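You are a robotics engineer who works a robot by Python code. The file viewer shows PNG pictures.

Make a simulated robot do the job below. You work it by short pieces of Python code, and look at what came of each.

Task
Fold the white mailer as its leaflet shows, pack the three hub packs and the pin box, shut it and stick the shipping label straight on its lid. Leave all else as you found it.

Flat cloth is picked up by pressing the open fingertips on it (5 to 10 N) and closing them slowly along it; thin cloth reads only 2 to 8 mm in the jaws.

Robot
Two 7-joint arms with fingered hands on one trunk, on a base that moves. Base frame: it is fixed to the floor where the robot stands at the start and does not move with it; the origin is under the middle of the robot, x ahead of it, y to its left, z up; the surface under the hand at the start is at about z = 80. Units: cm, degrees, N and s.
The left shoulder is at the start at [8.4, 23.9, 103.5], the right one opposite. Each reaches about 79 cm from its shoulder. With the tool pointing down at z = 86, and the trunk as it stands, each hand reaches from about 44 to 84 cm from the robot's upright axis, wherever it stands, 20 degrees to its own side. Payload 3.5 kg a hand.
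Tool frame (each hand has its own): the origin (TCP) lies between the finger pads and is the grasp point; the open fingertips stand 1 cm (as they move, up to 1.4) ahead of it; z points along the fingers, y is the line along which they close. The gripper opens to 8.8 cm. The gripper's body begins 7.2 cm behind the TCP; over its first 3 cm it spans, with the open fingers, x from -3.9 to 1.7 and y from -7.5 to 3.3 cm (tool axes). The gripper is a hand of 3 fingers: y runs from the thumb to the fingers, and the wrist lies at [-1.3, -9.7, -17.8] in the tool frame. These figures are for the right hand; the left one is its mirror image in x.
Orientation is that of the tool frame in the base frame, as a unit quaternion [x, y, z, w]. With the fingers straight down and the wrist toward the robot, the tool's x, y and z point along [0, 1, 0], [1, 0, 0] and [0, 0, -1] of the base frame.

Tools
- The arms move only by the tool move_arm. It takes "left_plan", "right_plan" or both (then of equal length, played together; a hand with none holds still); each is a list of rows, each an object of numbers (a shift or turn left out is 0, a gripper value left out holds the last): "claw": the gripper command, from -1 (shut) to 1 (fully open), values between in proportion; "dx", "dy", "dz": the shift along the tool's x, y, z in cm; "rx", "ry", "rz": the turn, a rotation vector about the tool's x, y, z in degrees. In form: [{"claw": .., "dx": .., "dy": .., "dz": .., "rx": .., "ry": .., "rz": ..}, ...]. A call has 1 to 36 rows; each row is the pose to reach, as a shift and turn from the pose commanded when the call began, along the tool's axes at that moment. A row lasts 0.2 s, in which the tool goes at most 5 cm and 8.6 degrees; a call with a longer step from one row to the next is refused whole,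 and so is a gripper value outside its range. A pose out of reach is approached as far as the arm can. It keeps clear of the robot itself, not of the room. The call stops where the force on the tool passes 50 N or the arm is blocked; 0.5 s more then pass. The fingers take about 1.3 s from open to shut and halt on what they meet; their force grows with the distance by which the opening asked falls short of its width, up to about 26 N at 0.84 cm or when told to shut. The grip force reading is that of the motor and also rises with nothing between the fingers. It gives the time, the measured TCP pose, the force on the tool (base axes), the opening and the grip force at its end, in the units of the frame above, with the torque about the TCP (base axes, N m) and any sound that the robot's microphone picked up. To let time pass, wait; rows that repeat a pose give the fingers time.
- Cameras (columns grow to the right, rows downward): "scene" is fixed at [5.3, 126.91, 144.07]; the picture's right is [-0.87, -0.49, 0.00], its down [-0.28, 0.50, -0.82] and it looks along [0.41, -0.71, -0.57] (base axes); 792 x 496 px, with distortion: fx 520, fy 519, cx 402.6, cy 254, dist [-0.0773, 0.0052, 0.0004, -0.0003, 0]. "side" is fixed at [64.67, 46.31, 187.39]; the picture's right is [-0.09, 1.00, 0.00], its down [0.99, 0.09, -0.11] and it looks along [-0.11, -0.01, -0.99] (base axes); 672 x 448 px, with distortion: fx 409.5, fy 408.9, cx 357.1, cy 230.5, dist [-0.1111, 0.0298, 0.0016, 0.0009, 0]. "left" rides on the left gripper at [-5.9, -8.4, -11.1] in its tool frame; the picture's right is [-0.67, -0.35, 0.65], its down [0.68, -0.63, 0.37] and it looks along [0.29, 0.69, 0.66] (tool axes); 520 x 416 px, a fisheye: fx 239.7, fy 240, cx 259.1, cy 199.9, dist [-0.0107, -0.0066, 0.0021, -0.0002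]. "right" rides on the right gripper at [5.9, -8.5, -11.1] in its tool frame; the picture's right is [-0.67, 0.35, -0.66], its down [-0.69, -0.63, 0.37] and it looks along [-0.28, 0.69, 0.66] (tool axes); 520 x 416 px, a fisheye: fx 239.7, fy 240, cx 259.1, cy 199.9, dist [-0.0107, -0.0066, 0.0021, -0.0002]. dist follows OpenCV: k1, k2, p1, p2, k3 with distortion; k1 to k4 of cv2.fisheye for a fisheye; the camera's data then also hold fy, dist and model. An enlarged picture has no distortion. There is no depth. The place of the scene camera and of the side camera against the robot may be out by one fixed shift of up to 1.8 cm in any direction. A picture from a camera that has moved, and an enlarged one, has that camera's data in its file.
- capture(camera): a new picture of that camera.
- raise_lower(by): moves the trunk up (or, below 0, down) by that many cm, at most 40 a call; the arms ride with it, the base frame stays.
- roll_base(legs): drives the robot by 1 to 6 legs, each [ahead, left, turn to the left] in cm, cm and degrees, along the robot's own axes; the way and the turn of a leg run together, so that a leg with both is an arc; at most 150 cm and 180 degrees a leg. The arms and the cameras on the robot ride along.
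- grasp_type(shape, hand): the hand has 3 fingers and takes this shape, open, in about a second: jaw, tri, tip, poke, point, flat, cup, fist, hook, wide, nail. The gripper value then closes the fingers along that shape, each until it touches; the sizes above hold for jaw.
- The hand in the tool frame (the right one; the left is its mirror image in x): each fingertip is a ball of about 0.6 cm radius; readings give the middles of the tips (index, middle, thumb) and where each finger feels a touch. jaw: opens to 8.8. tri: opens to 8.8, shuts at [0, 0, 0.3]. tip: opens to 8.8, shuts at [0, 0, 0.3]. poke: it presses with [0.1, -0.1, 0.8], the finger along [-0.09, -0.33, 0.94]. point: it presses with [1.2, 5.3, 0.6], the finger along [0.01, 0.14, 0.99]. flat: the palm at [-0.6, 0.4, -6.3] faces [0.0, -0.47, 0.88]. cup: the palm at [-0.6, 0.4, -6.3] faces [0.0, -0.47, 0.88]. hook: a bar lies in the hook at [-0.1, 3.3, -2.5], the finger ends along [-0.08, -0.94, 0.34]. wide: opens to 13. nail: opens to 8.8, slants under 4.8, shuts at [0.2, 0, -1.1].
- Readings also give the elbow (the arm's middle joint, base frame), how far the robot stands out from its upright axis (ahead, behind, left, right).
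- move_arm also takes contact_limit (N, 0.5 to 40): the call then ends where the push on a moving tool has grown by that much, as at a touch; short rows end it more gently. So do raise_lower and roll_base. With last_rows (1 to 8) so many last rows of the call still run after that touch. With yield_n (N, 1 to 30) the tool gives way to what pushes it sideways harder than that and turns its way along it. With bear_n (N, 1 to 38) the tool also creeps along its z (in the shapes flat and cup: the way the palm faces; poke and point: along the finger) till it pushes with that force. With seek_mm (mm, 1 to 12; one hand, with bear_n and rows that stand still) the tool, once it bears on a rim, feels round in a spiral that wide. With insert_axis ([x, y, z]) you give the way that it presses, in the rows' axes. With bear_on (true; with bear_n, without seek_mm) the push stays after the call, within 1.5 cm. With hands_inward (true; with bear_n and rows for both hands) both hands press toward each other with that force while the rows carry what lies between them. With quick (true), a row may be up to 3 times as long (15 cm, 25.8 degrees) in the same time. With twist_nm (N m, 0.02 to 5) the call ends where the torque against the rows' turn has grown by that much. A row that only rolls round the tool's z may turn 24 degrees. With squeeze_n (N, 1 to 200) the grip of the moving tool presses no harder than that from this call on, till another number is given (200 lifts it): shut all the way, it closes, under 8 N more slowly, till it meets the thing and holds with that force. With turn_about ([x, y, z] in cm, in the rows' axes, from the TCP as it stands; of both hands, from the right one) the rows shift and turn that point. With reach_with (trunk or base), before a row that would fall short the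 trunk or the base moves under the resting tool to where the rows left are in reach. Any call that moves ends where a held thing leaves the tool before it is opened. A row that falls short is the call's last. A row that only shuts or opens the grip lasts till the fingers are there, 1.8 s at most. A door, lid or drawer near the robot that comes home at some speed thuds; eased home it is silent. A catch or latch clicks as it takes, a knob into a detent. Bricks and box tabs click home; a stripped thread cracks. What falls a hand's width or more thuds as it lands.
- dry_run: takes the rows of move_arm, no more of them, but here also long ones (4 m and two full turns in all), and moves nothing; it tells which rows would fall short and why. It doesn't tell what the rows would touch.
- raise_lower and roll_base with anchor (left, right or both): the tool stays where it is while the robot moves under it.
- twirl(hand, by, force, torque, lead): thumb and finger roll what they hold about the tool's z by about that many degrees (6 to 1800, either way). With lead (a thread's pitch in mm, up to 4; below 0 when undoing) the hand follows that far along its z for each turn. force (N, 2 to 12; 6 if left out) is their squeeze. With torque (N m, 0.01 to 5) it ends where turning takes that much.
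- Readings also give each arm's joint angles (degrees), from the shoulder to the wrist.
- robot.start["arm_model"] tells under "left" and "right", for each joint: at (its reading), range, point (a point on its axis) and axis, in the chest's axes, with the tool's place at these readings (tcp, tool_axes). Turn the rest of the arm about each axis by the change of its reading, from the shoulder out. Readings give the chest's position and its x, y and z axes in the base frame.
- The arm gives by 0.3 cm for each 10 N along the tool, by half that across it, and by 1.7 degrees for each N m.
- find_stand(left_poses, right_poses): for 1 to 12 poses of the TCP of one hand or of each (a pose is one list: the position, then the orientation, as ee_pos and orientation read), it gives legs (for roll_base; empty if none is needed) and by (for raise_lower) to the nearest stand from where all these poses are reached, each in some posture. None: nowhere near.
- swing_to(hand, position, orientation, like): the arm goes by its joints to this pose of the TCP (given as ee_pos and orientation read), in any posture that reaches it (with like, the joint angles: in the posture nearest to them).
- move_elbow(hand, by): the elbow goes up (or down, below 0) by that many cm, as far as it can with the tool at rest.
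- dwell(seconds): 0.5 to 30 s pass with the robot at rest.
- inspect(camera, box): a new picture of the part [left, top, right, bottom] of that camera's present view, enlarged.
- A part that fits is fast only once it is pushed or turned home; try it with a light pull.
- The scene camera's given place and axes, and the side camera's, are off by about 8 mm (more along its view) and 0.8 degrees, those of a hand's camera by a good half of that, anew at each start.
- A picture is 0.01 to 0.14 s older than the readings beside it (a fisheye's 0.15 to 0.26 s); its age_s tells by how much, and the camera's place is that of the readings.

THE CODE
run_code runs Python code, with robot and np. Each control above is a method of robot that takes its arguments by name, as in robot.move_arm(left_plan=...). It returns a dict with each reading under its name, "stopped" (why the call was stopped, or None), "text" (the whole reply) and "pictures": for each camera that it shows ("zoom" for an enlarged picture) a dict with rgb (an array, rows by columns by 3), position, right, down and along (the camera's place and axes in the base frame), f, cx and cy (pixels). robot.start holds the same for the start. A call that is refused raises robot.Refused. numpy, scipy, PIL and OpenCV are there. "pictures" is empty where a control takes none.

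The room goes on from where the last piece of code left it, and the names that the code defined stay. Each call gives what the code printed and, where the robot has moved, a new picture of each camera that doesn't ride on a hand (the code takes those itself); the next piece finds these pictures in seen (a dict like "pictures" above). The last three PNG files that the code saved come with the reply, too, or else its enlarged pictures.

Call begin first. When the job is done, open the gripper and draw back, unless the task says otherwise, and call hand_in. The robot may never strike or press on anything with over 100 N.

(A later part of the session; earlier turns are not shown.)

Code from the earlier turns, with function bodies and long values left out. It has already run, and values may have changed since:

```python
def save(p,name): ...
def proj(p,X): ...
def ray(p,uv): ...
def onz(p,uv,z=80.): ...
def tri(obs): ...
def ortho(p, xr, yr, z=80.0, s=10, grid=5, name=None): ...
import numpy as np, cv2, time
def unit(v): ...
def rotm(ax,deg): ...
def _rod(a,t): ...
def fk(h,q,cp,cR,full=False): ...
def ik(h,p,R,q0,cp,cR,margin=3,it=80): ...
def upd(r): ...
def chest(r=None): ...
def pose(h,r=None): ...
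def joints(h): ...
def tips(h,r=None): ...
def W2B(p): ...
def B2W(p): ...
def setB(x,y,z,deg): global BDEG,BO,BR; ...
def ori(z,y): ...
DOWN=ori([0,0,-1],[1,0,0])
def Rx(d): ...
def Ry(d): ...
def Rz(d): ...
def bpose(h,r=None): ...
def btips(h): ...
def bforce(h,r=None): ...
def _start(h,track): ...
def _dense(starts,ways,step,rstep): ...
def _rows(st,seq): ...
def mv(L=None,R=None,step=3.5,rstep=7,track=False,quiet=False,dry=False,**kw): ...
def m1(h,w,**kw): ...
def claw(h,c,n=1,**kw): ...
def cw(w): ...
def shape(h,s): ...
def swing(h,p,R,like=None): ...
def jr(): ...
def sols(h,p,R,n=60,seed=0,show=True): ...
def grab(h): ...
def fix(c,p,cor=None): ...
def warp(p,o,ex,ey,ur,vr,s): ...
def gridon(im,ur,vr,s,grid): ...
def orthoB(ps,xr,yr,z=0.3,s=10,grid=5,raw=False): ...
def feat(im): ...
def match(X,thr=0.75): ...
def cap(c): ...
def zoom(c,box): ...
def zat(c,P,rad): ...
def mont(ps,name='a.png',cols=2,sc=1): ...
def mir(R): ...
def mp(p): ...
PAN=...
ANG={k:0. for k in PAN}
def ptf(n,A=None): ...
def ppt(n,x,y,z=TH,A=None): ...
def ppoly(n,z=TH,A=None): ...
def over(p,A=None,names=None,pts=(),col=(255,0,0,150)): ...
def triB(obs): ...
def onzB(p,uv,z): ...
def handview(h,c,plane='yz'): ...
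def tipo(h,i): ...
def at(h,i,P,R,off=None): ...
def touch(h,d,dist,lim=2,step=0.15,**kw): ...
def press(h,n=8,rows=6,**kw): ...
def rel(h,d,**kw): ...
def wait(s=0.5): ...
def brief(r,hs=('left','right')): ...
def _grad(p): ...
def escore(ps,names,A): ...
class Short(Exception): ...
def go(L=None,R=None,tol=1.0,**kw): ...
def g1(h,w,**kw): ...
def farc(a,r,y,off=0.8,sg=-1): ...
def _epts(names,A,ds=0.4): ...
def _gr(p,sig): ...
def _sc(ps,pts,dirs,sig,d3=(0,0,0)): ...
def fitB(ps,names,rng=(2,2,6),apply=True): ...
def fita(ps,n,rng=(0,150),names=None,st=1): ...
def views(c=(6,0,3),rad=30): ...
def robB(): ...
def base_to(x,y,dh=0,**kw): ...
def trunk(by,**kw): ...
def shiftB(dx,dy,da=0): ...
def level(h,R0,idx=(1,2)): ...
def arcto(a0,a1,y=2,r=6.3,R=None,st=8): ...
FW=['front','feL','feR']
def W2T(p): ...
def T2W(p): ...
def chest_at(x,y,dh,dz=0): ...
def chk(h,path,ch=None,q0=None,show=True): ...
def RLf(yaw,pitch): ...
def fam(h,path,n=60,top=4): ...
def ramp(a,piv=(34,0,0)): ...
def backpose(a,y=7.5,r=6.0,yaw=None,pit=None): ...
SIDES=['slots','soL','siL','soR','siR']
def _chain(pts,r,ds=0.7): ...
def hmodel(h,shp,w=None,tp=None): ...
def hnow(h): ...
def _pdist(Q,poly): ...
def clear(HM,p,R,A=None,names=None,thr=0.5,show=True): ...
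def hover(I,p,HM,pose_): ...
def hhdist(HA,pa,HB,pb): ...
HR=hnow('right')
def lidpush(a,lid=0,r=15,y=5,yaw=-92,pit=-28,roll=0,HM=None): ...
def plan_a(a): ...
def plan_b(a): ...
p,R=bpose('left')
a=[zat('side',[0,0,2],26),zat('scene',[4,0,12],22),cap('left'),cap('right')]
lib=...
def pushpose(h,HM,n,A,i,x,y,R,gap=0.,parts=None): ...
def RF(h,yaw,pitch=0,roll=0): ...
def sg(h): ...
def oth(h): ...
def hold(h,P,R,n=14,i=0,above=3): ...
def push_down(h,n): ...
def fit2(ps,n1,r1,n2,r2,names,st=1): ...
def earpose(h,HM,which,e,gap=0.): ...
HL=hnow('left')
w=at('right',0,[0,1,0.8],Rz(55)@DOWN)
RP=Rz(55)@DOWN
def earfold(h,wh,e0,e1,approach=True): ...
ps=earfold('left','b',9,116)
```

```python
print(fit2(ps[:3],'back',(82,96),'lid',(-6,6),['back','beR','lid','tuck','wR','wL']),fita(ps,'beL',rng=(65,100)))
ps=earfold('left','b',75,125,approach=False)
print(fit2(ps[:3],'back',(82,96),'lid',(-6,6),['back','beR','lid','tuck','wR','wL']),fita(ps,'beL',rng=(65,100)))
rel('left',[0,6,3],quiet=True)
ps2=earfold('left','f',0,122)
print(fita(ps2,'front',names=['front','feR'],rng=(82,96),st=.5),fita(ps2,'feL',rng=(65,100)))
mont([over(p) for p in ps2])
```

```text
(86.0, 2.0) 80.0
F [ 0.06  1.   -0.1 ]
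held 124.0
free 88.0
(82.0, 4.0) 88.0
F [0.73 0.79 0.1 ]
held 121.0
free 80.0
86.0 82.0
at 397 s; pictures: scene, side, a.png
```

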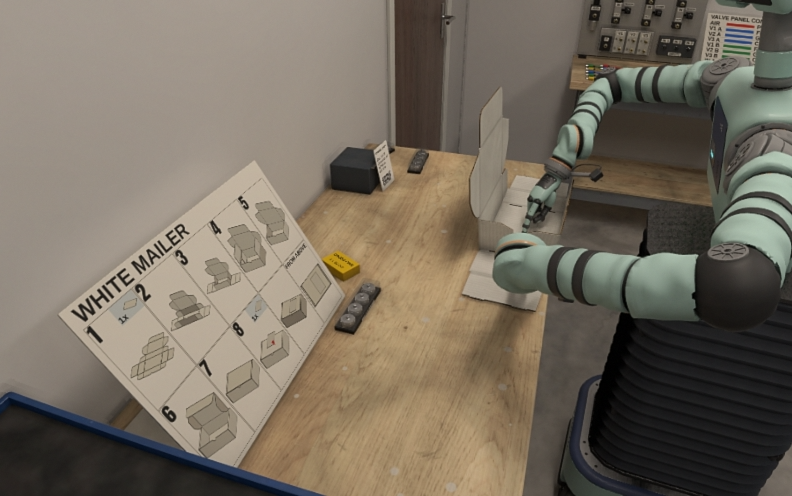

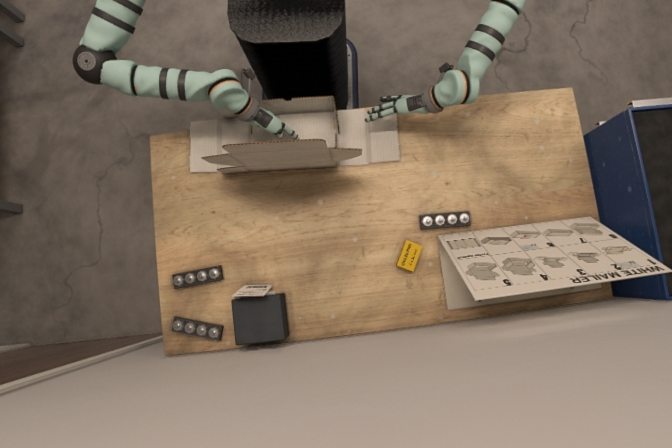

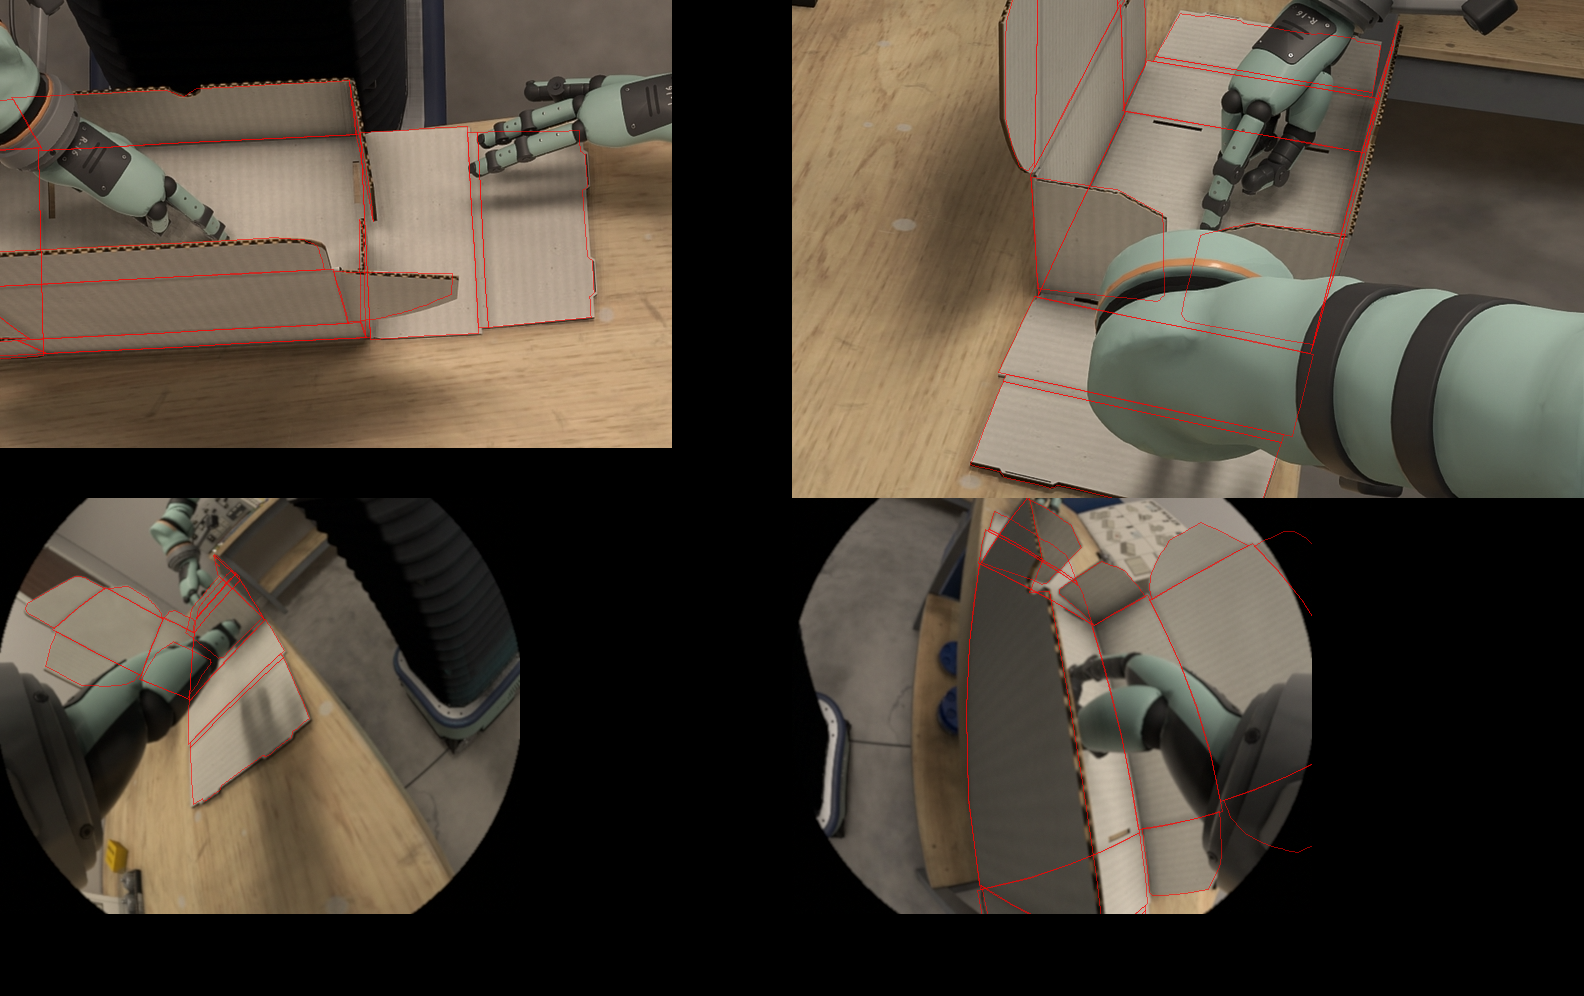

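```python
ps2=earfold('left','f',78,128,approach=False)
print(fita(ps2,'front',names=['front','feR'],rng=(76,96),st=.5),fita(ps2,'feL',rng=(65,100)))
# swap roles
rel('left',[0,4,12],quiet=True); rel('right',[-1,-2,12],quiet=True)
go(R=[([-4,-26,16],RF('right',-70,-5))],quiet=True)
shape('right','flat'); shape('left','point'); jr()
base_to(-45,0,3)
HRf=hnow('right')
pathR=[earpose('right',HRf,wh,e)[0] for wh,e in(('b',0),('b',60),('b',125),('f',0),('f',60),('f',125))]
w=(pathR[0][0]+[-10,-4,22],pathR[0][1])
chk('right',[w]+pathR); qs=fam('right',[w]+pathR)
wh_=at('left',0,[0,-1,0.8],RF('left',-55)); chk('left',[at('left',0,[-1,0,13],RF('left',-55)),wh_]);
```

```text
F [0.95 0.86 0.7 ]
held 128.0
free 90.0
82.5 89.0
left [ 34.9 104.8 -34.3 110.9 -53.   70.   80.4] elbow [-31.11  52.42  38.47]
right [ 69.7  99.8 -63.4 123.  141.1 -51.2 -32.4] elbow [-30.42 -52.39  38.24]
robot at [-44.81   0.22   3.38]
  e=0.0 mg=3 [ 43.  86. -16. 101. 161. -99. -31.] elbow [-24. -51.  31.] wrist [  2. -40.  38.]
  e=0.0 mg=31 [ 47.  52. -29.  70. 133. -95. -51.] elbow [-16. -42.  18.] wrist [ 12. -36.  16.]
  e=0.0 mg=39 [ 32.  61. -25.  95. 125. -80. -41.] elbow [-22. -47.  18.] wrist [  4. -35.  17.]
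  e=0.0 mg=31 [ 28.  62. -27. 113. 103. -63. -18.] elbow [-24. -47.  17.] wrist [ -2. -29.  17.]
  e=0.0 mg=13 [-13.  78.  -5. 131. 107. -46. -34.] elbow [-38. -53.  25.] wrist [-15. -37.  17.]
  e=0.0 mg=27 [ 14.  74. -20. 117. 121. -62. -40.] elbow [-30. -51.  22.] wrist [ -6. -35.  17.]
  e=0.0 mg=33 [ 32.  64. -32. 111. 123. -74. -39.] elbow [-23. -48.  19.] wrist [ -1. -29.  18.]
  e=0.0 mg=13 [  39.   70.    1.  101. -102.  118.   88.] [-22. -49.  24.]
  e=0.0 mg=10 [ 83.  99. -71. 103. -57.  83.  81.] [-25. -50.  40.]
  e=0.0 mg=6 [  39.   68.    2.  101.  158. -120.  -10.] [-21. -49.  24.]
  e=0.0 mg=3 [ 143.   94. -144.  102.  -40.   75.   69.] [-25. -48.  46.]
  e=0.0 mg=3 [  59.   38.  -38.  125. -154.  102.  169.] elbow [-15.  38.  18.] wrist [-8. 14. 31.]
  e=0.0 mg=3 [  46.   33.  -46.  115. -161.   86.  166.] elbow [-20.  37.  11.] wrist [-7. 13. 19.]
at 411 s; pictures: scene, side, 490_zoom.png, 495_zoom.png, 496_zoom.png
```

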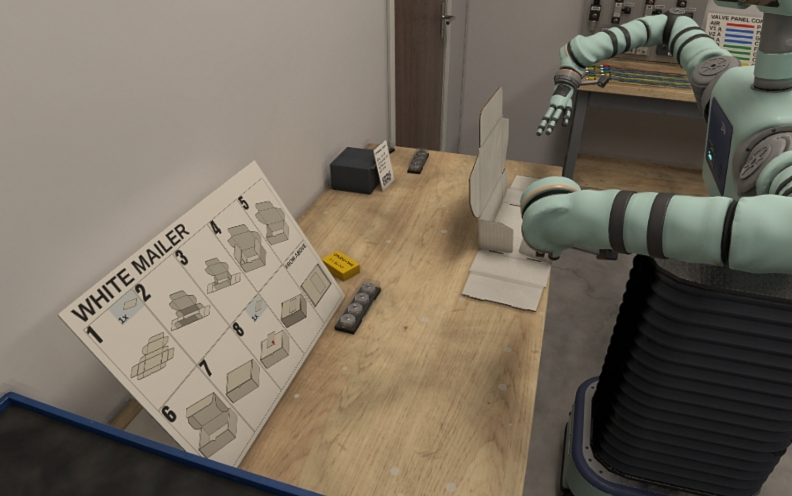

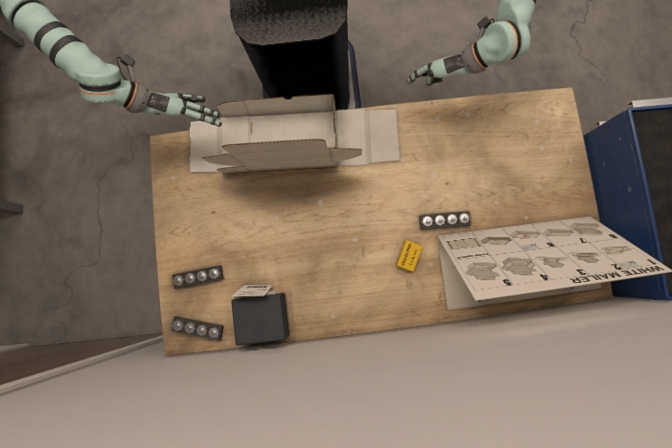

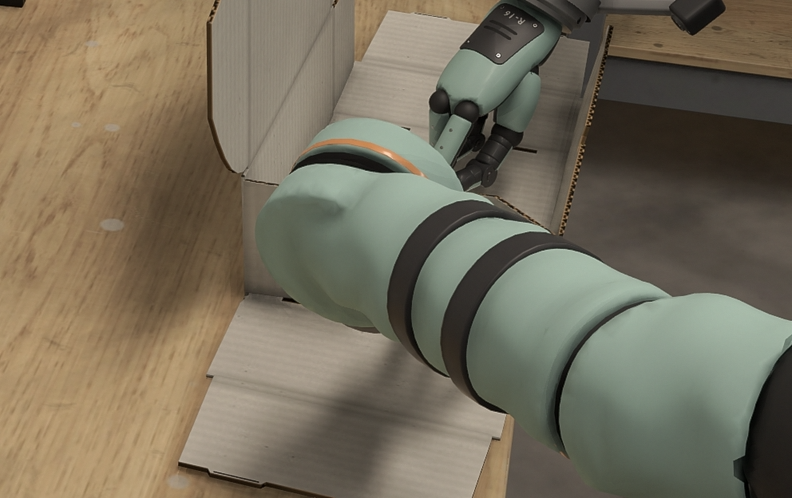

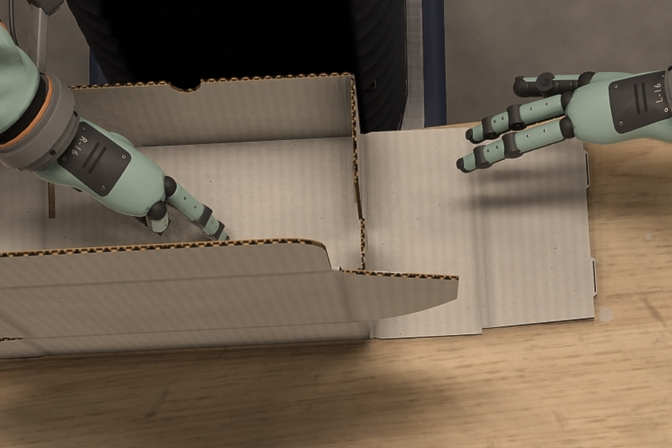

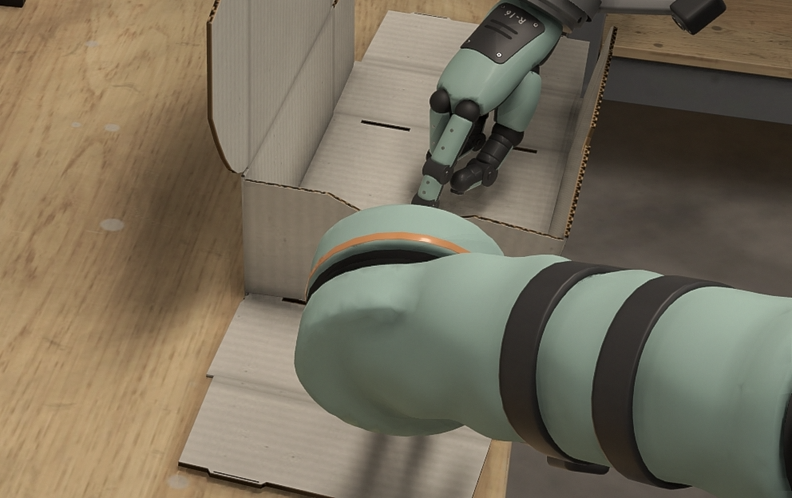

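```python
RPl=RF('left',-55)
go(L=([-6,42,24],RF('left',-70)),quiet=True,tol=2)
swing('left',[-6,42,24],RF('left',-55),like=[50,90,-50,110,120,-60,0]); jr()
go(L=[at('left',0,[-2,14,18],RPl),at('left',0,[-1,0,13],RPl)],quiet=True)
ps=[zat('side',[0,0,2],26),zat('scene',[4,0,12],22),cap('right')]; fitB(ps,SIDES,rng=(.8,.8,3))
hold('left',[0,-1,0],RPl,16,above=4); jr()
ps=earfold('right','b',0,126)
print(fit2(ps[:3],'back',(72,96),'lid',(-6,10),['back','beL','lid','tuck','wR','wL']),fita(ps,'beR',rng=(65,100)))
rel('right',[0,-6,3],quiet=True)
ps2=earfold('right','f',0,127)
print(fita(ps2,'front',names=['front'],rng=(74,96),st=.5),fita(ps2,'feR',rng=(65,100)))
mont([over(p) for p in ps2])
```

```text
t=417 [l p=[-5.99 42.07 24.08] F=[ 1.3 -0.1 -0.9] w=8.03 g=0.1]
left [ 75.  116.8 -64.6 108.3 160.4 -72.7 -34.5] elbow [-39.4   52.04  43.23]
right [ 69.8  99.9 -63.4 123.  141.2 -51.2 -32.3] elbow [-25.65 -51.23  38.51]
blank moved by [-0.02  0.19  0.07] now [30.52 26.42 80.  ] 9.09
hold left F [-1.7  1.7 14.9] tip [ 0.12 -1.21  0.67]
left [ 69.   47.9 -75.2 116.8  61.9 -56.7  49.6] elbow [-14.14  40.59  22.64]
right [ 69.7  99.6 -63.5 122.8 141.  -51.1 -32.4] elbow [-25.92 -51.29  38.42]
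F [-0.77 -0.99  0.1 ]
held 125.0
free 89.0
(83.0, 1.0) 90.0
F [ 1.41 -1.34  0.1 ]
held 132.0
free 93.0
78.5 93.0
at 457 s; pictures: scene, side, a.png
```

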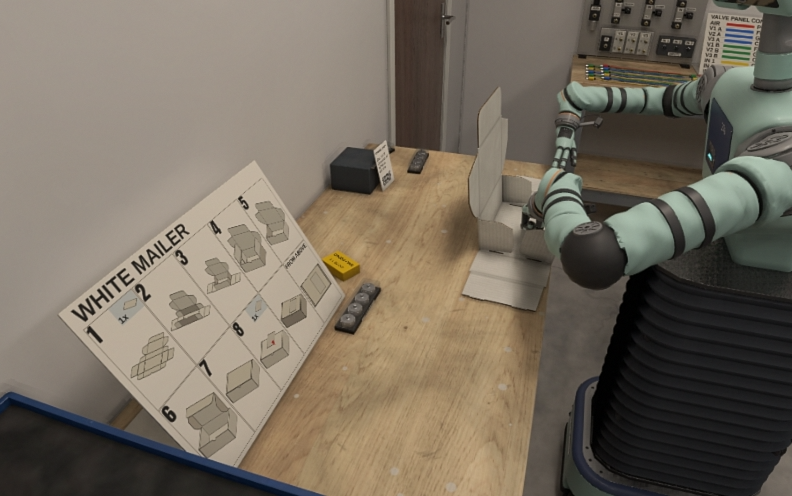

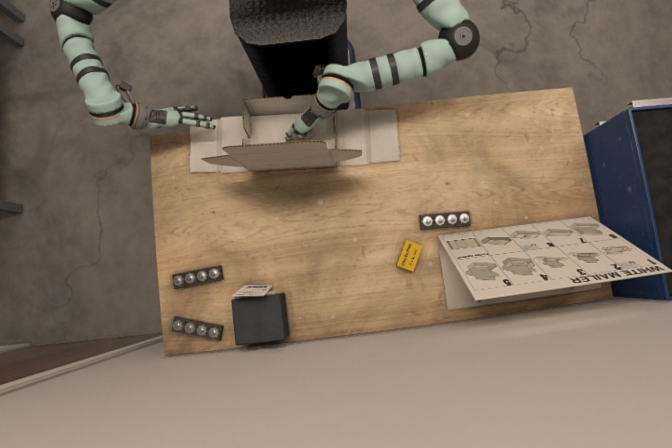

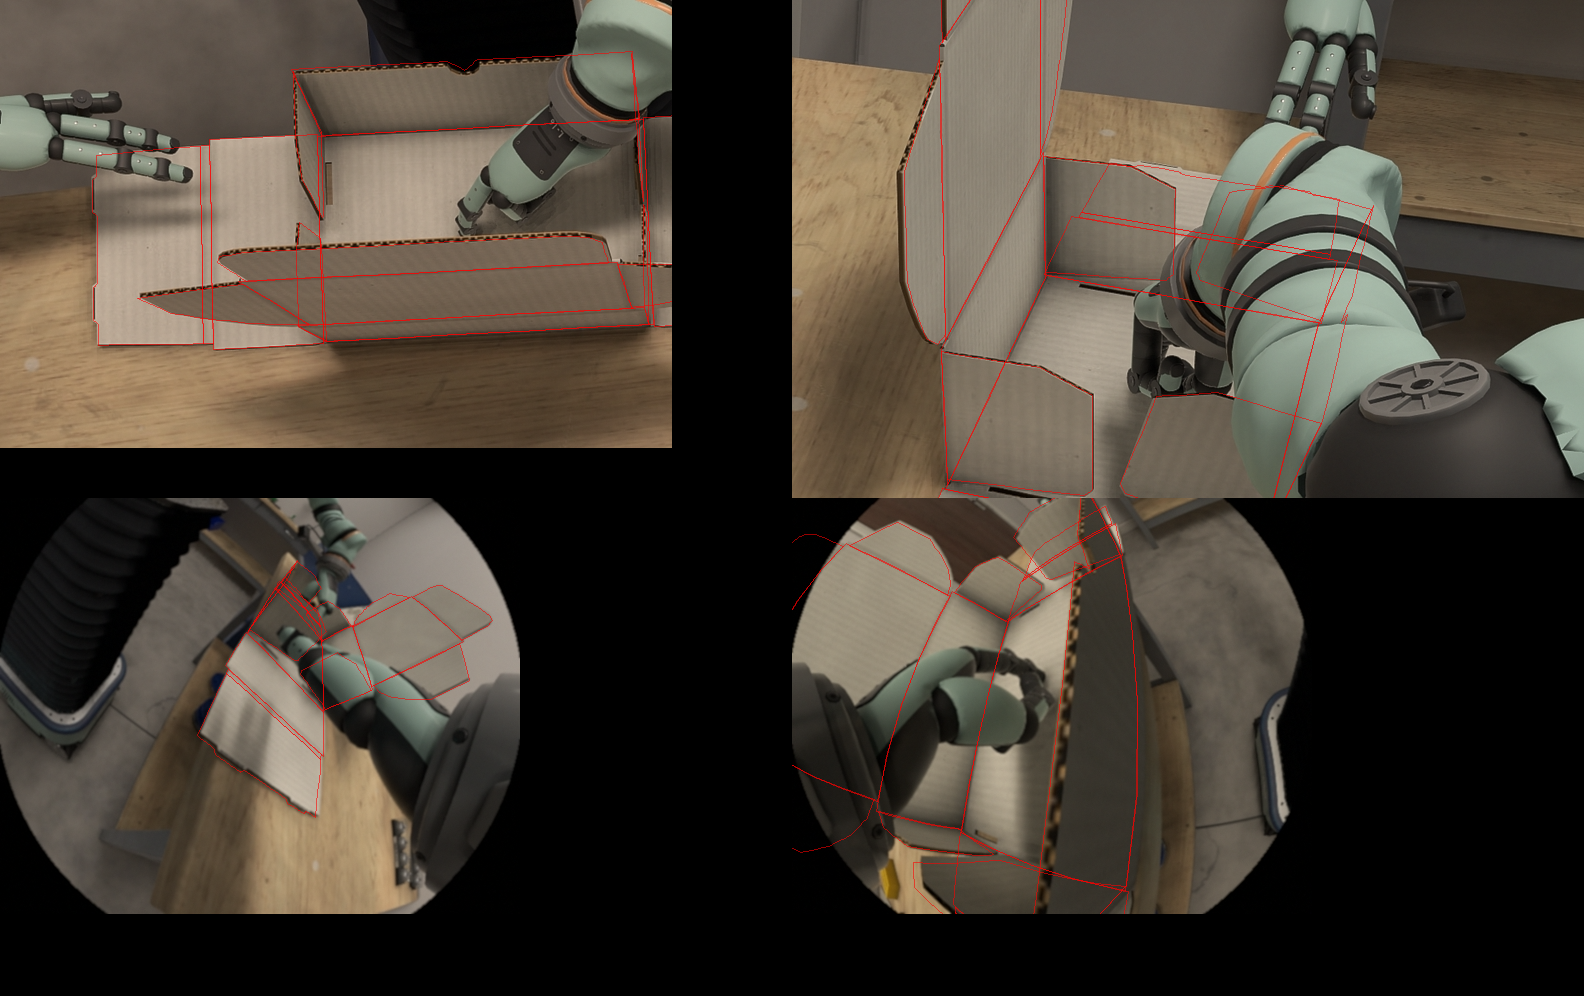

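```python
HRf=hnow('right')
def wallpose(h,HM,n,a,y,R,r=6.3,gap=0):
    return pushpose(h,HM,n,{**ANG,n:a},1,(-1 if n=='front' else 1)*(7.65+r),y,R,gap)
Rw=RF('right',-62,-5)
w0=wallpose('right',HRf,'front',72,-6,Rw); w1=wallpose('right',HRf,'front',93,-6,Rw)
clear(HRf,*w0,ANG,thr=1); print(hhdist(HRf,w1,hnow('left'),bpose('left'))); chk('right',[w0,w1])
go(R=[(w0[0]+[-1,-12,3],Rw),w0],quiet=True)
go(R=[wallpose('right',HRf,'front',88,-6,Rw)],step=0.5,quiet=True)
for a_ in(91,93,95):
    go(R=[wallpose('right',HRf,'front',a_,-6,Rw)],step=0.3,quiet=True); wait(); ps=[zat('side',[-4,-6,4],14),cap('left'),cap('right')]
    print(a_,bforce('right'),fita(ps,'front',names=['front','feR'],rng=(80,100),st=.5))
go(R=[w0],step=0.6,quiet=True); wait(); ps=[zat('side',[-4,-6,4],14),cap('left'),cap('right')]
print('free',fita(ps,'front',names=['front','feR'],rng=(74,100),st=.5),fita(ps,'feR',rng=(80,100)))
mont([over(p) for p in ps],cols=3,sc=0.8)
```

```text
front:middle 0.7
(8.8, np.str_('middle'), np.str_('index'))
  e=3.4 mg=3 [   4.   17.   -0.  141.   97. -124.   16.] elbow [-37. -33.   2.] wrist [-15. -25.  19.]
  e=2.1 mg=3 [   7.   17.   -0.  141.   96. -126.   19.] elbow [-35. -32.   2.] wrist [-14. -24.  20.]
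t=459 [r p=[-15.87 -24.34   6.19] F=[ 0.3 -0.4  0. ] w=8.05 g=0.1]
  | left_touch: [[-1.28, 5.57, 0.4], -, -] | right hand out of reach, approached as far as the arm can: row 5 (row 5: joint 1, 4 at its end (1 is at the shoulder); short by 2.1 cm and 0.0 degrees)
Traceback (most recent call last):
  File "code61", line 8, in <module>
    go(R=[(w0[0]+[-1,-12,3],Rw),w0],quiet=True)
    ~~^^^^^^^^^^^^^^^^^^^^^^^^^^^^^^^^^^^^^^^^^
Short: right hand fell short: at [-15.87 -24.34   6.19], wanted [-15.13 -13.38   3.6 ]
at 459 s; pictures: scene, side
```

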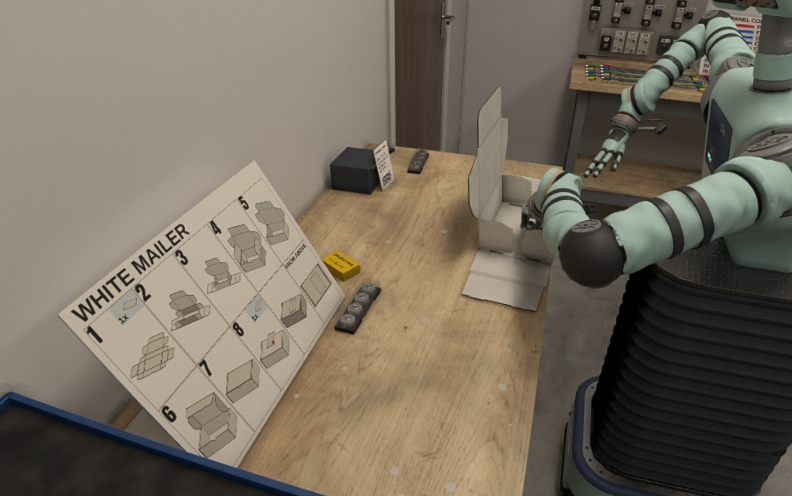

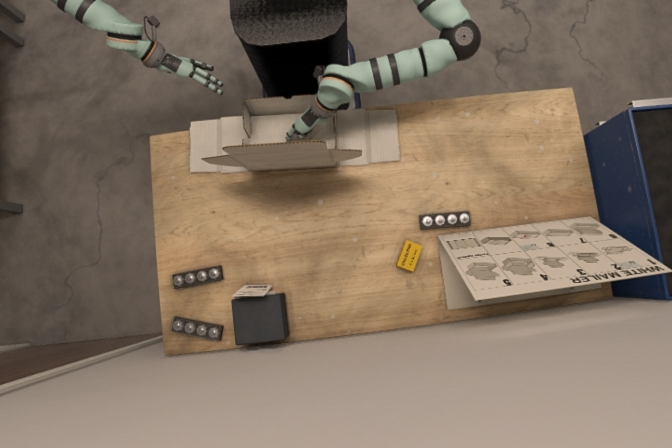

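```python
def restand(x,y,dh,h):
    rel(h,[0,0,1.6],quiet=True); base_to(x,y,dh,anchor=h); print(btips(h)[0])
restand(-52,0,0,'left'); hold('left',[0,-1,0],RPl,16,above=1.5)
o=chk('right',[w0,w1]); assert max(x[0] for x in o)<0.2
go(R=[w0],quiet=True)
go(R=[wallpose('right',HRf,'front',88,-6,Rw)],step=0.5,quiet=True)
for a_ in(91,93,95):
    go(R=[wallpose('right',HRf,'front',a_,-6,Rw)],step=0.3,quiet=True); wait(); ps=[zat('side',[-4,-6,4],14),cap('left'),cap('right')]
    print(a_,bforce('right'),fita(ps,'front',names=['front','feR'],rng=(80,100),st=.5))
go(R=[w0],step=0.6,quiet=True); wait(); ps=[zat('side',[-4,-6,4],14),cap('left'),cap('right')]
print('free',fita(ps,'front',names=['front','feR'],rng=(74,100),st=.5),fita(ps,'feR',rng=(80,100)))
mont([over(p) for p in ps],cols=3,sc=0.8)
```

```text
robot at [-51.76   0.36   0.11]
[ 0.24 -1.05  1.33]
hold left F [-3.2  2.6 13.7] tip [-0.14 -1.06  0.81]
  e=1.7 mg=3 [-63. 144.  46. 131.   9. -13.  90.] elbow [-27. -44.  42.] wrist [-20. -25.  22.]
  e=1.9 mg=3 [-63. 144.  48. 127.  22.  -9.  77.] elbow [-27. -44.  42.] wrist [-18. -25.  22.]
Traceback (most recent call last):
  File "code62", line 5, in <module>
    o=chk('right',[w0,w1]); assert max(x[0] for x in o)<0.2
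                                   ^^^^^^^^^^^^^^^^^^^^^^^^
AssertionError
at 471 s; pictures: scene, side
```

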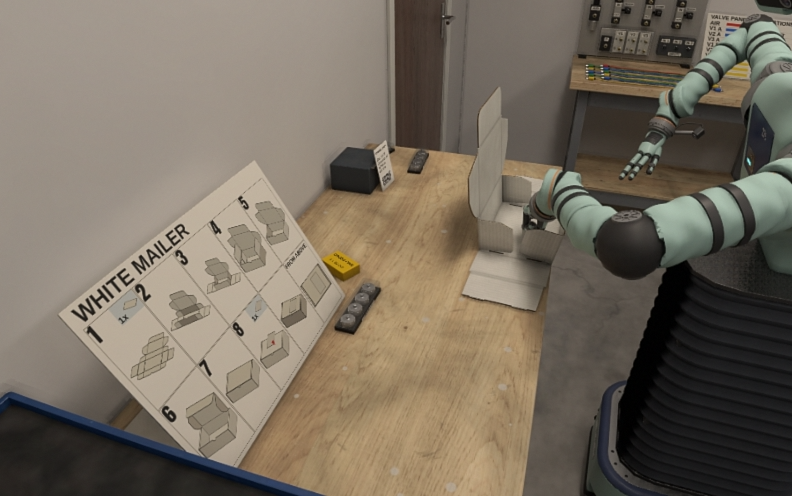

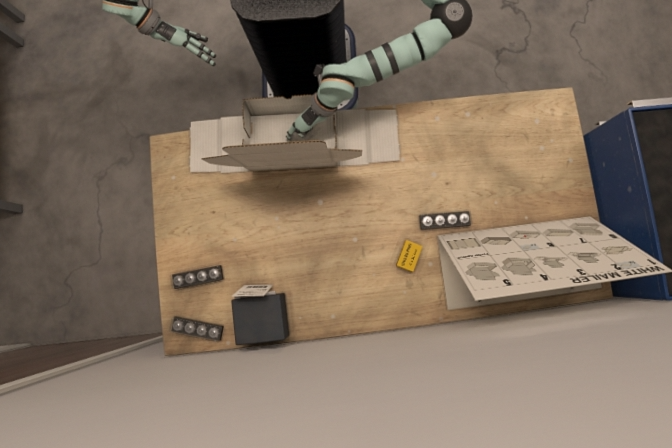

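```python
jr()
wp=([-16,-36,16],RF('right',-62,-5))
qs=fam('right',[wp,w0,w1],top=5)
```

```text
left [ 72.9  49.5 -75.3 105.2  71.7 -49.8  36.8] elbow [-18.32  38.9   24.57]
right [-67.6 101.4  43.9 144.1  93.4 -19.9 -15.9] elbow [-46.04 -53.16  39.02]
  e=0.0 mg=9 [  12.   52.   34.  122.  143. -129.   14.] [-41. -49.  13.]
  e=0.0 mg=9 [   1.   66.   31.  121. -108.  103.  112.] [-45. -53.  20.]
  e=0.0 mg=9 [ -7.  75.  30. 121. 137. -90. -13.] [-46. -54.  24.]
  e=0.0 mg=7 [  98.  122. -102.  124.  152.  -54.  -49.] [-47. -53.  41.]
  e=0.0 mg=5 [ 133.  126. -131.  123.  -71.   63.  107.] [-48. -53.  37.]
at 471 s; pictures: none, as the robot has not moved
```

```python
swing('right',[-20,-36,16],RF('right',-62,-5),like=[25,70,-15,122,130,-80,-20]); jr()
o=chk('right',[w0,w1]); assert max(x[0] for x in o)<0.2
go(R=[(w0[0]+[-1,-8,2],Rw),w0],quiet=True)
go(R=[wallpose('right',HRf,'front',88,-6,Rw)],step=0.5,quiet=True)
for a_ in(91,93,95):
    go(R=[wallpose('right',HRf,'front',a_,-6,Rw)],step=0.3,quiet=True); wait(); ps=[zat('side',[-4,-6,4],14),cap('left'),cap('right')]
    print(a_,bforce('right'),fita(ps,'front',names=['front','feR'],rng=(80,100),st=.5))
go(R=[w0],step=0.6,quiet=True); wait(); ps=[zat('side',[-4,-6,4],14),cap('left'),cap('right')]
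print('free',fita(ps,'front',names=['front','feR'],rng=(74,100),st=.5),fita(ps,'feR',rng=(80,100)))
mont([over(p) for p in ps],cols=3,sc=0.8)
```

```text
t=472 [r p=[-19.92 -35.85  15.97] F=[ 0.3 -0.2  0.7] w=8.05 g=0.0]
  | left_touch: [[-1.34, 5.62, 0.34], -, -]
left [ 72.9  49.5 -75.3 105.2  71.7 -49.8  36.9] elbow [-18.32  38.9   24.57]
right [-15.8  69.   41.3 127.3 140.  -94.9 -10.7] elbow [-50.13 -53.09  22.86]
  e=0.0 mg=8 [ 25.  53. -27. 136.  81. -78.  21.] elbow [-35. -47.  13.] wrist [-19. -24.  20.]
  e=0.0 mg=13 [ 29.  53. -27. 131.  84. -79.  19.] elbow [-33. -46.  13.] wrist [-17. -24.  21.]
91 [-1.01  0.67 -0.4 ] 91.0
93 [-1.97  0.32 -1.6 ] 91.0
95 [-5.53 -1.65  0.6 ] 95.0
free 91.5 92.0
at 482 s; pictures: scene, side, a.png
```

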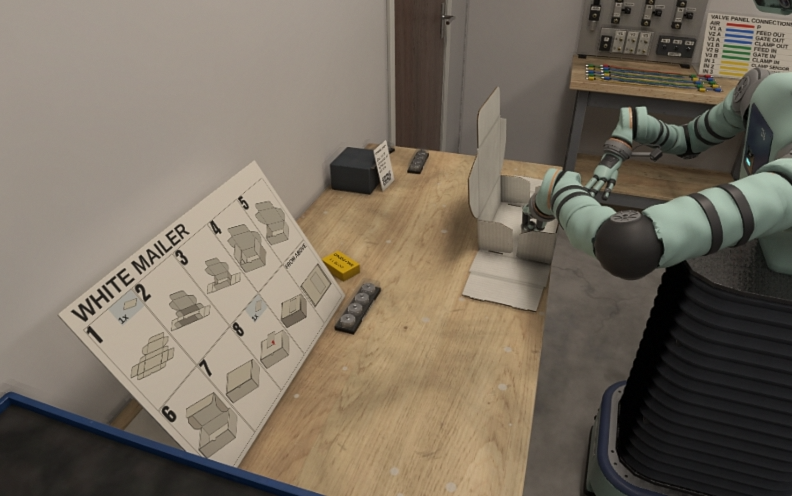

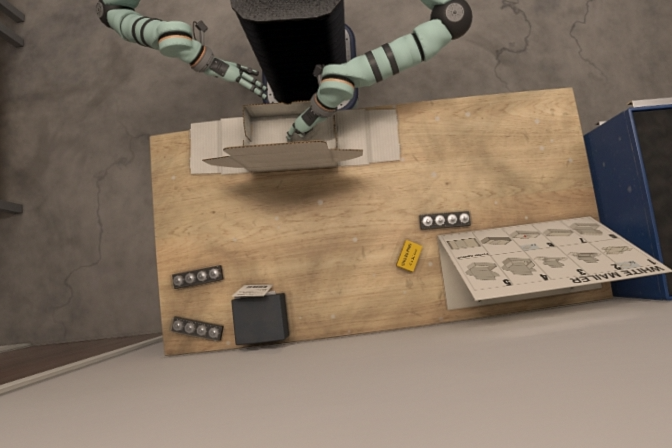

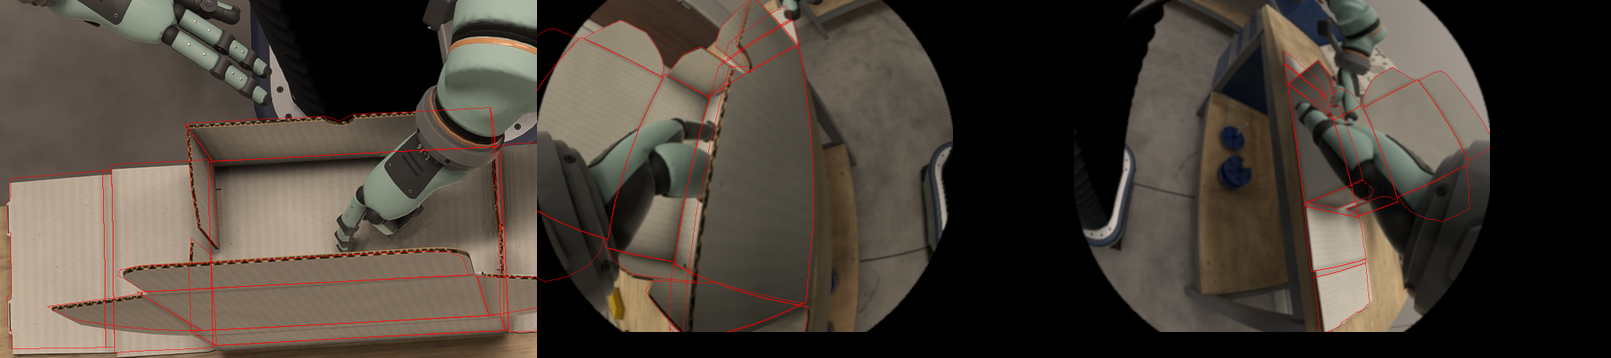

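```python
ps=[zat('side',[0,0,2],26),zat('scene',[4,0,12],22),cap('right')]; fitB(ps,SIDES,rng=(.8,.8,3))
Re=RF('right',-85,-24)
wA=at('right',1,[4.6,-8.5,11],Re); wB=at('right',1,[4.6,-8.5,7.6],Re)
clear(HRf,*wA,ANG,thr=2);clear(HRf,*wB,ANG,thr=2); print(hhdist(HRf,wB,hnow('left'),bpose('left')))
o=chk('right',[wA,wB]); assert max(x[0] for x in o)<0.2
go(R=[(w0[0]+[-1,-8,8],Rw),(wA[0]+[-4,-6,1],Re),wA],quiet=True)
r=mv(R=[wB],step=0.2,contact_limit=3); print(btips('right'))
rel('right',[0,0,3],quiet=True); rel('right',[-4,-10,0],quiet=True); wait()
ps=[zat('side',[0,0,2],26),zat('scene',[4,0,12],22),cap('right'),cap('left')]
print(fit2(ps[:3],'back',(78,96),'lid',(-6,10),['back','beL','beR','lid','tuck','wR','wL']),fita(ps,'beR',rng=(75,105)),fita(ps,'front',names=['front','feR'],rng=(80,100),st=.5),fita(ps,'feR',rng=(75,105)))
mont([over(p) for p in ps[:3]],sc=0.8,cols=3)
```

```text
blank moved by [0.2  0.02 0.56] now [30.71 26.47 80.  ] 9.65
    
    feR:thumb 1.8, beR:middle 0.2
(9.1, np.str_('index'), np.str_('index'))
  e=0.0 mg=35 [ 48.  39. -18.  76. 129. -91. -40.] elbow [-25. -39.  14.] wrist [  3. -32.  18.]
  e=0.0 mg=37 [ 46.  37. -18.  72. 127. -91. -45.] elbow [-25. -38.  13.] wrist [  3. -32.  15.]
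t=490 [r p=[  3.22 -15.92   2.51] F=[ 0.6  0.7 -0.7] w=8.05 g=0.1]
  | left_touch: [[-1.35, 5.64, 0.38], -, -]
[[  2.76  -9.29   7.7 ]
 [  4.66  -8.59   7.63]
 [  0.05 -12.91   7.99]]
(83.0, 2.0) 90.0 90.0 92.0
at 492 s; pictures: scene, side, a.png
```

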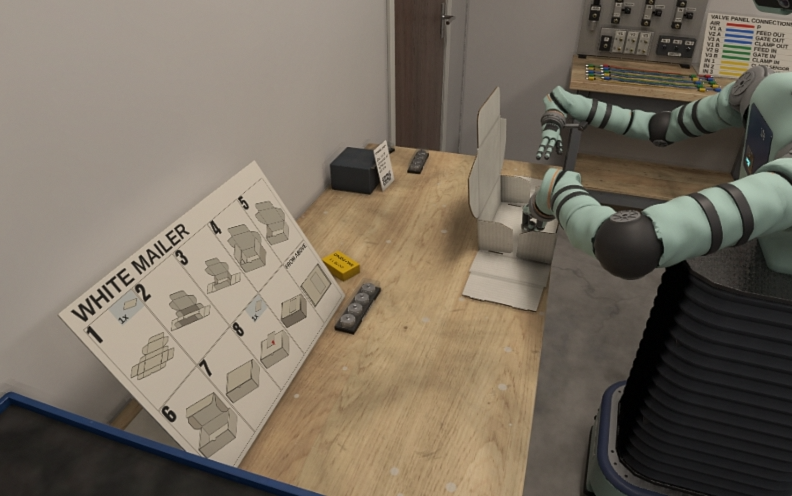

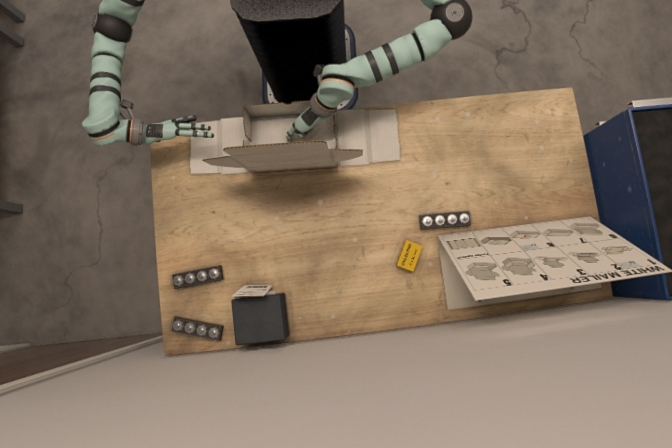

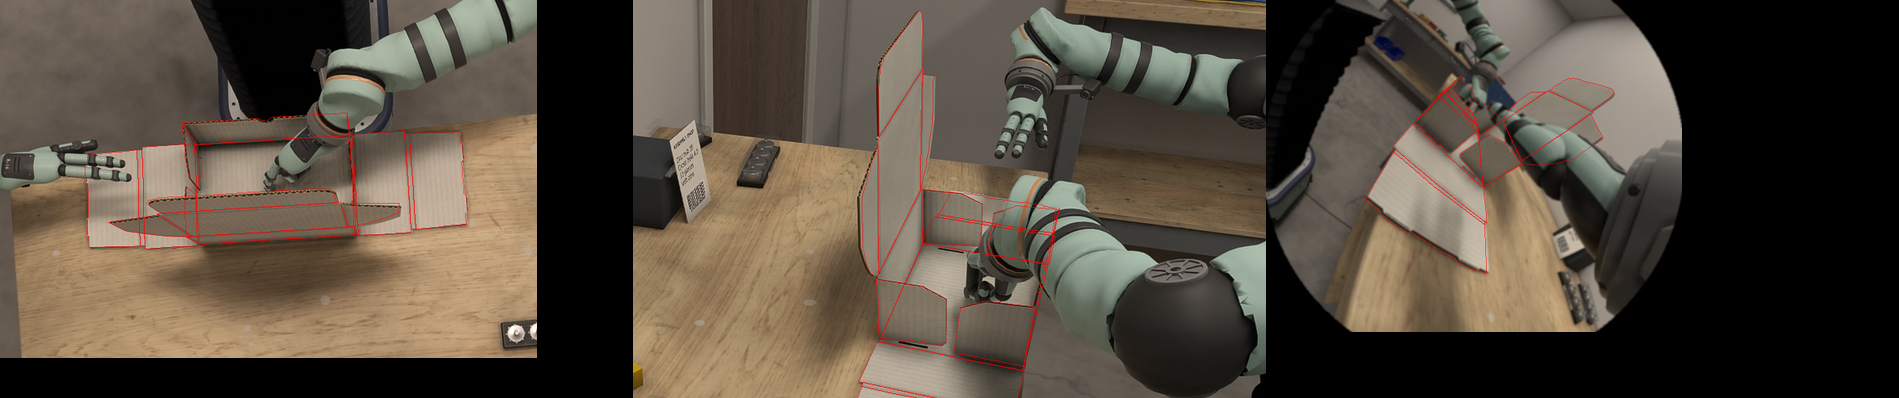

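```python
wA=at('right',1,[4.9,-9.3,10],Re); wB=at('right',1,[4.9,-9.3,6.6],Re)
go(R=[wA],quiet=True); go(R=[at('right',1,[4.9,-9.3,8.0],Re)],quiet=True)
r=mv(R=[wB],step=0.12,contact_limit=3); print(btips('right'))
rel('right',[0,0,3],quiet=True); rel('right',[-4,-10,0],quiet=True); wait()
ps=[zat('side',[0,0,2],26),zat('scene',[4,0,12],22),cap('right'),cap('left')]
print(fit2(ps[:3],'back',(78,96),'lid',(-6,10),['back','beL','beR','lid','tuck','wR','wL']),fita(ps,'beR',rng=(75,105)),fita(ps,'front',names=['front','feR'],rng=(80,100),st=.5),fita(ps,'feR',rng=(75,105)))
mont([over(p) for p in ps[:3]],sc=0.7,cols=3)
```

```text
t=496 STOP: stopped in row 8 (right hand): the force on the tool changed by as much as was asked; the commanded pose now l [r p=[  3.4  -16.59   2.27] F=[-2.7 -0.2  4.3] w=0.02 g=0.1]
  | left_touch: [[-1.33, 5.1, 0.64], -, -] | right_touch: [[0.8, 6.68, -2.73], [-0.9, 7.05, -2.76], -]
[[  2.91 -10.02   7.53]
 [  4.84  -9.2    7.68]
 [  0.19 -13.64   7.76]]
(84.0, 2.0) 86.0 90.0 92.0
at 499 s; pictures: scene, side, a.png
```

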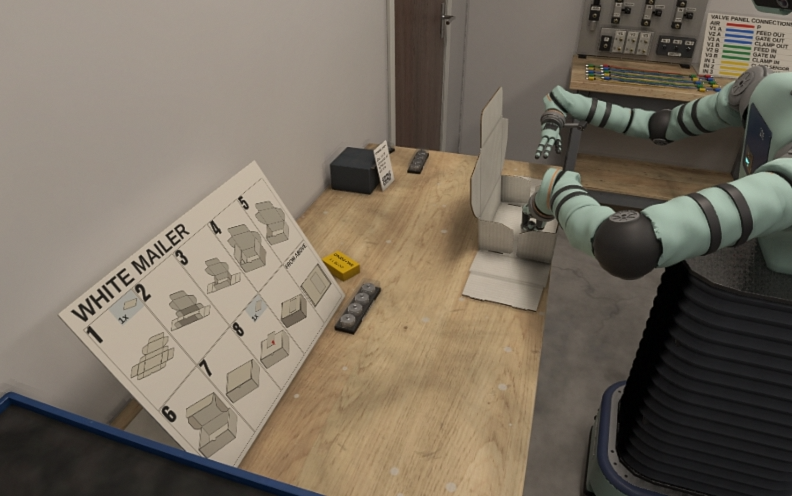

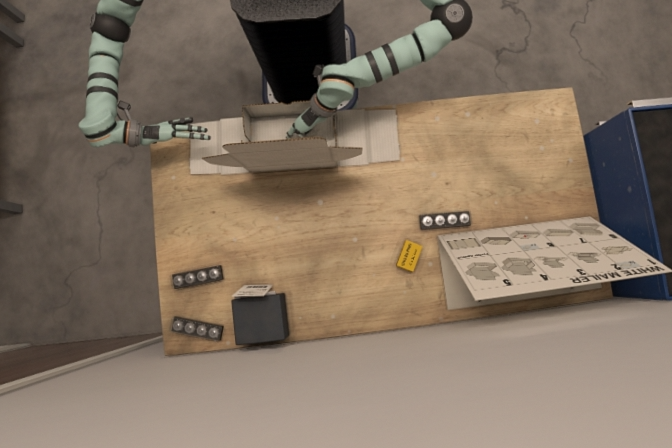

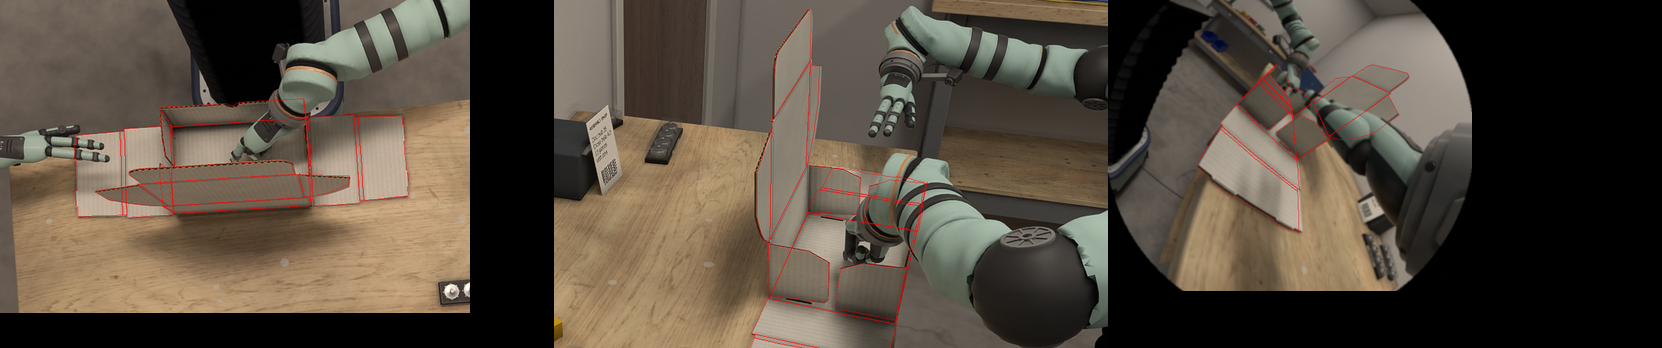

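```python
go(R=[at('right',1,[5.4,-9.3,10],Re)],quiet=True); go(R=[at('right',1,[5.4,-9.3,7.9],Re)],quiet=True)
r=mv(R=[at('right',1,[3.2,-9.3,6.6],Re)],step=0.15,contact_limit=4); print(btips('right'))
rel('right',[0,0,3],quiet=True); rel('right',[-4,-10,0],quiet=True); wait()
ps=[zat('side',[0,0,2],26),zat('scene',[4,0,12],22),cap('right'),cap('left')]
fitB(ps[:3],SIDES,rng=(.4,.4,1.5))
print(fit2(ps[:3],'back',(78,96),'lid',(-6,10),['back','beL','beR','lid','tuck','wR','wL']),fita(ps,'beR',rng=(75,105)),fita(ps,'front',names=['front','feR'],rng=(80,100),st=.5),fita(ps,'feR',rng=(75,105)))
mont([over(p) for p in ps[:3]],sc=0.7,cols=3)
```

```text
t=505 STOP: stopped in row 17 (right hand): the force on the tool changed by as much as was asked; the commanded pose now  [r p=[  2.09 -16.55   1.76] F=[1.6 0.9 5.6] w=8.08 g=0.1]
  | left_touch: [[-1.05, 5.27, 0.43], -, -] | right_touch: [-, [-0.92, 6.78, -3.02], -]
[[  1.67 -10.     7.05]
 [  3.69  -9.14   7.23]
 [ -1.07 -13.6    7.28]]
blank moved by [ 0.08 -0.09  0.12] now [30.8  26.39 80.  ] 9.77
(91.0, 2.0) 82.0 89.5 93.0
at 508 s; pictures: scene, side, a.png
```

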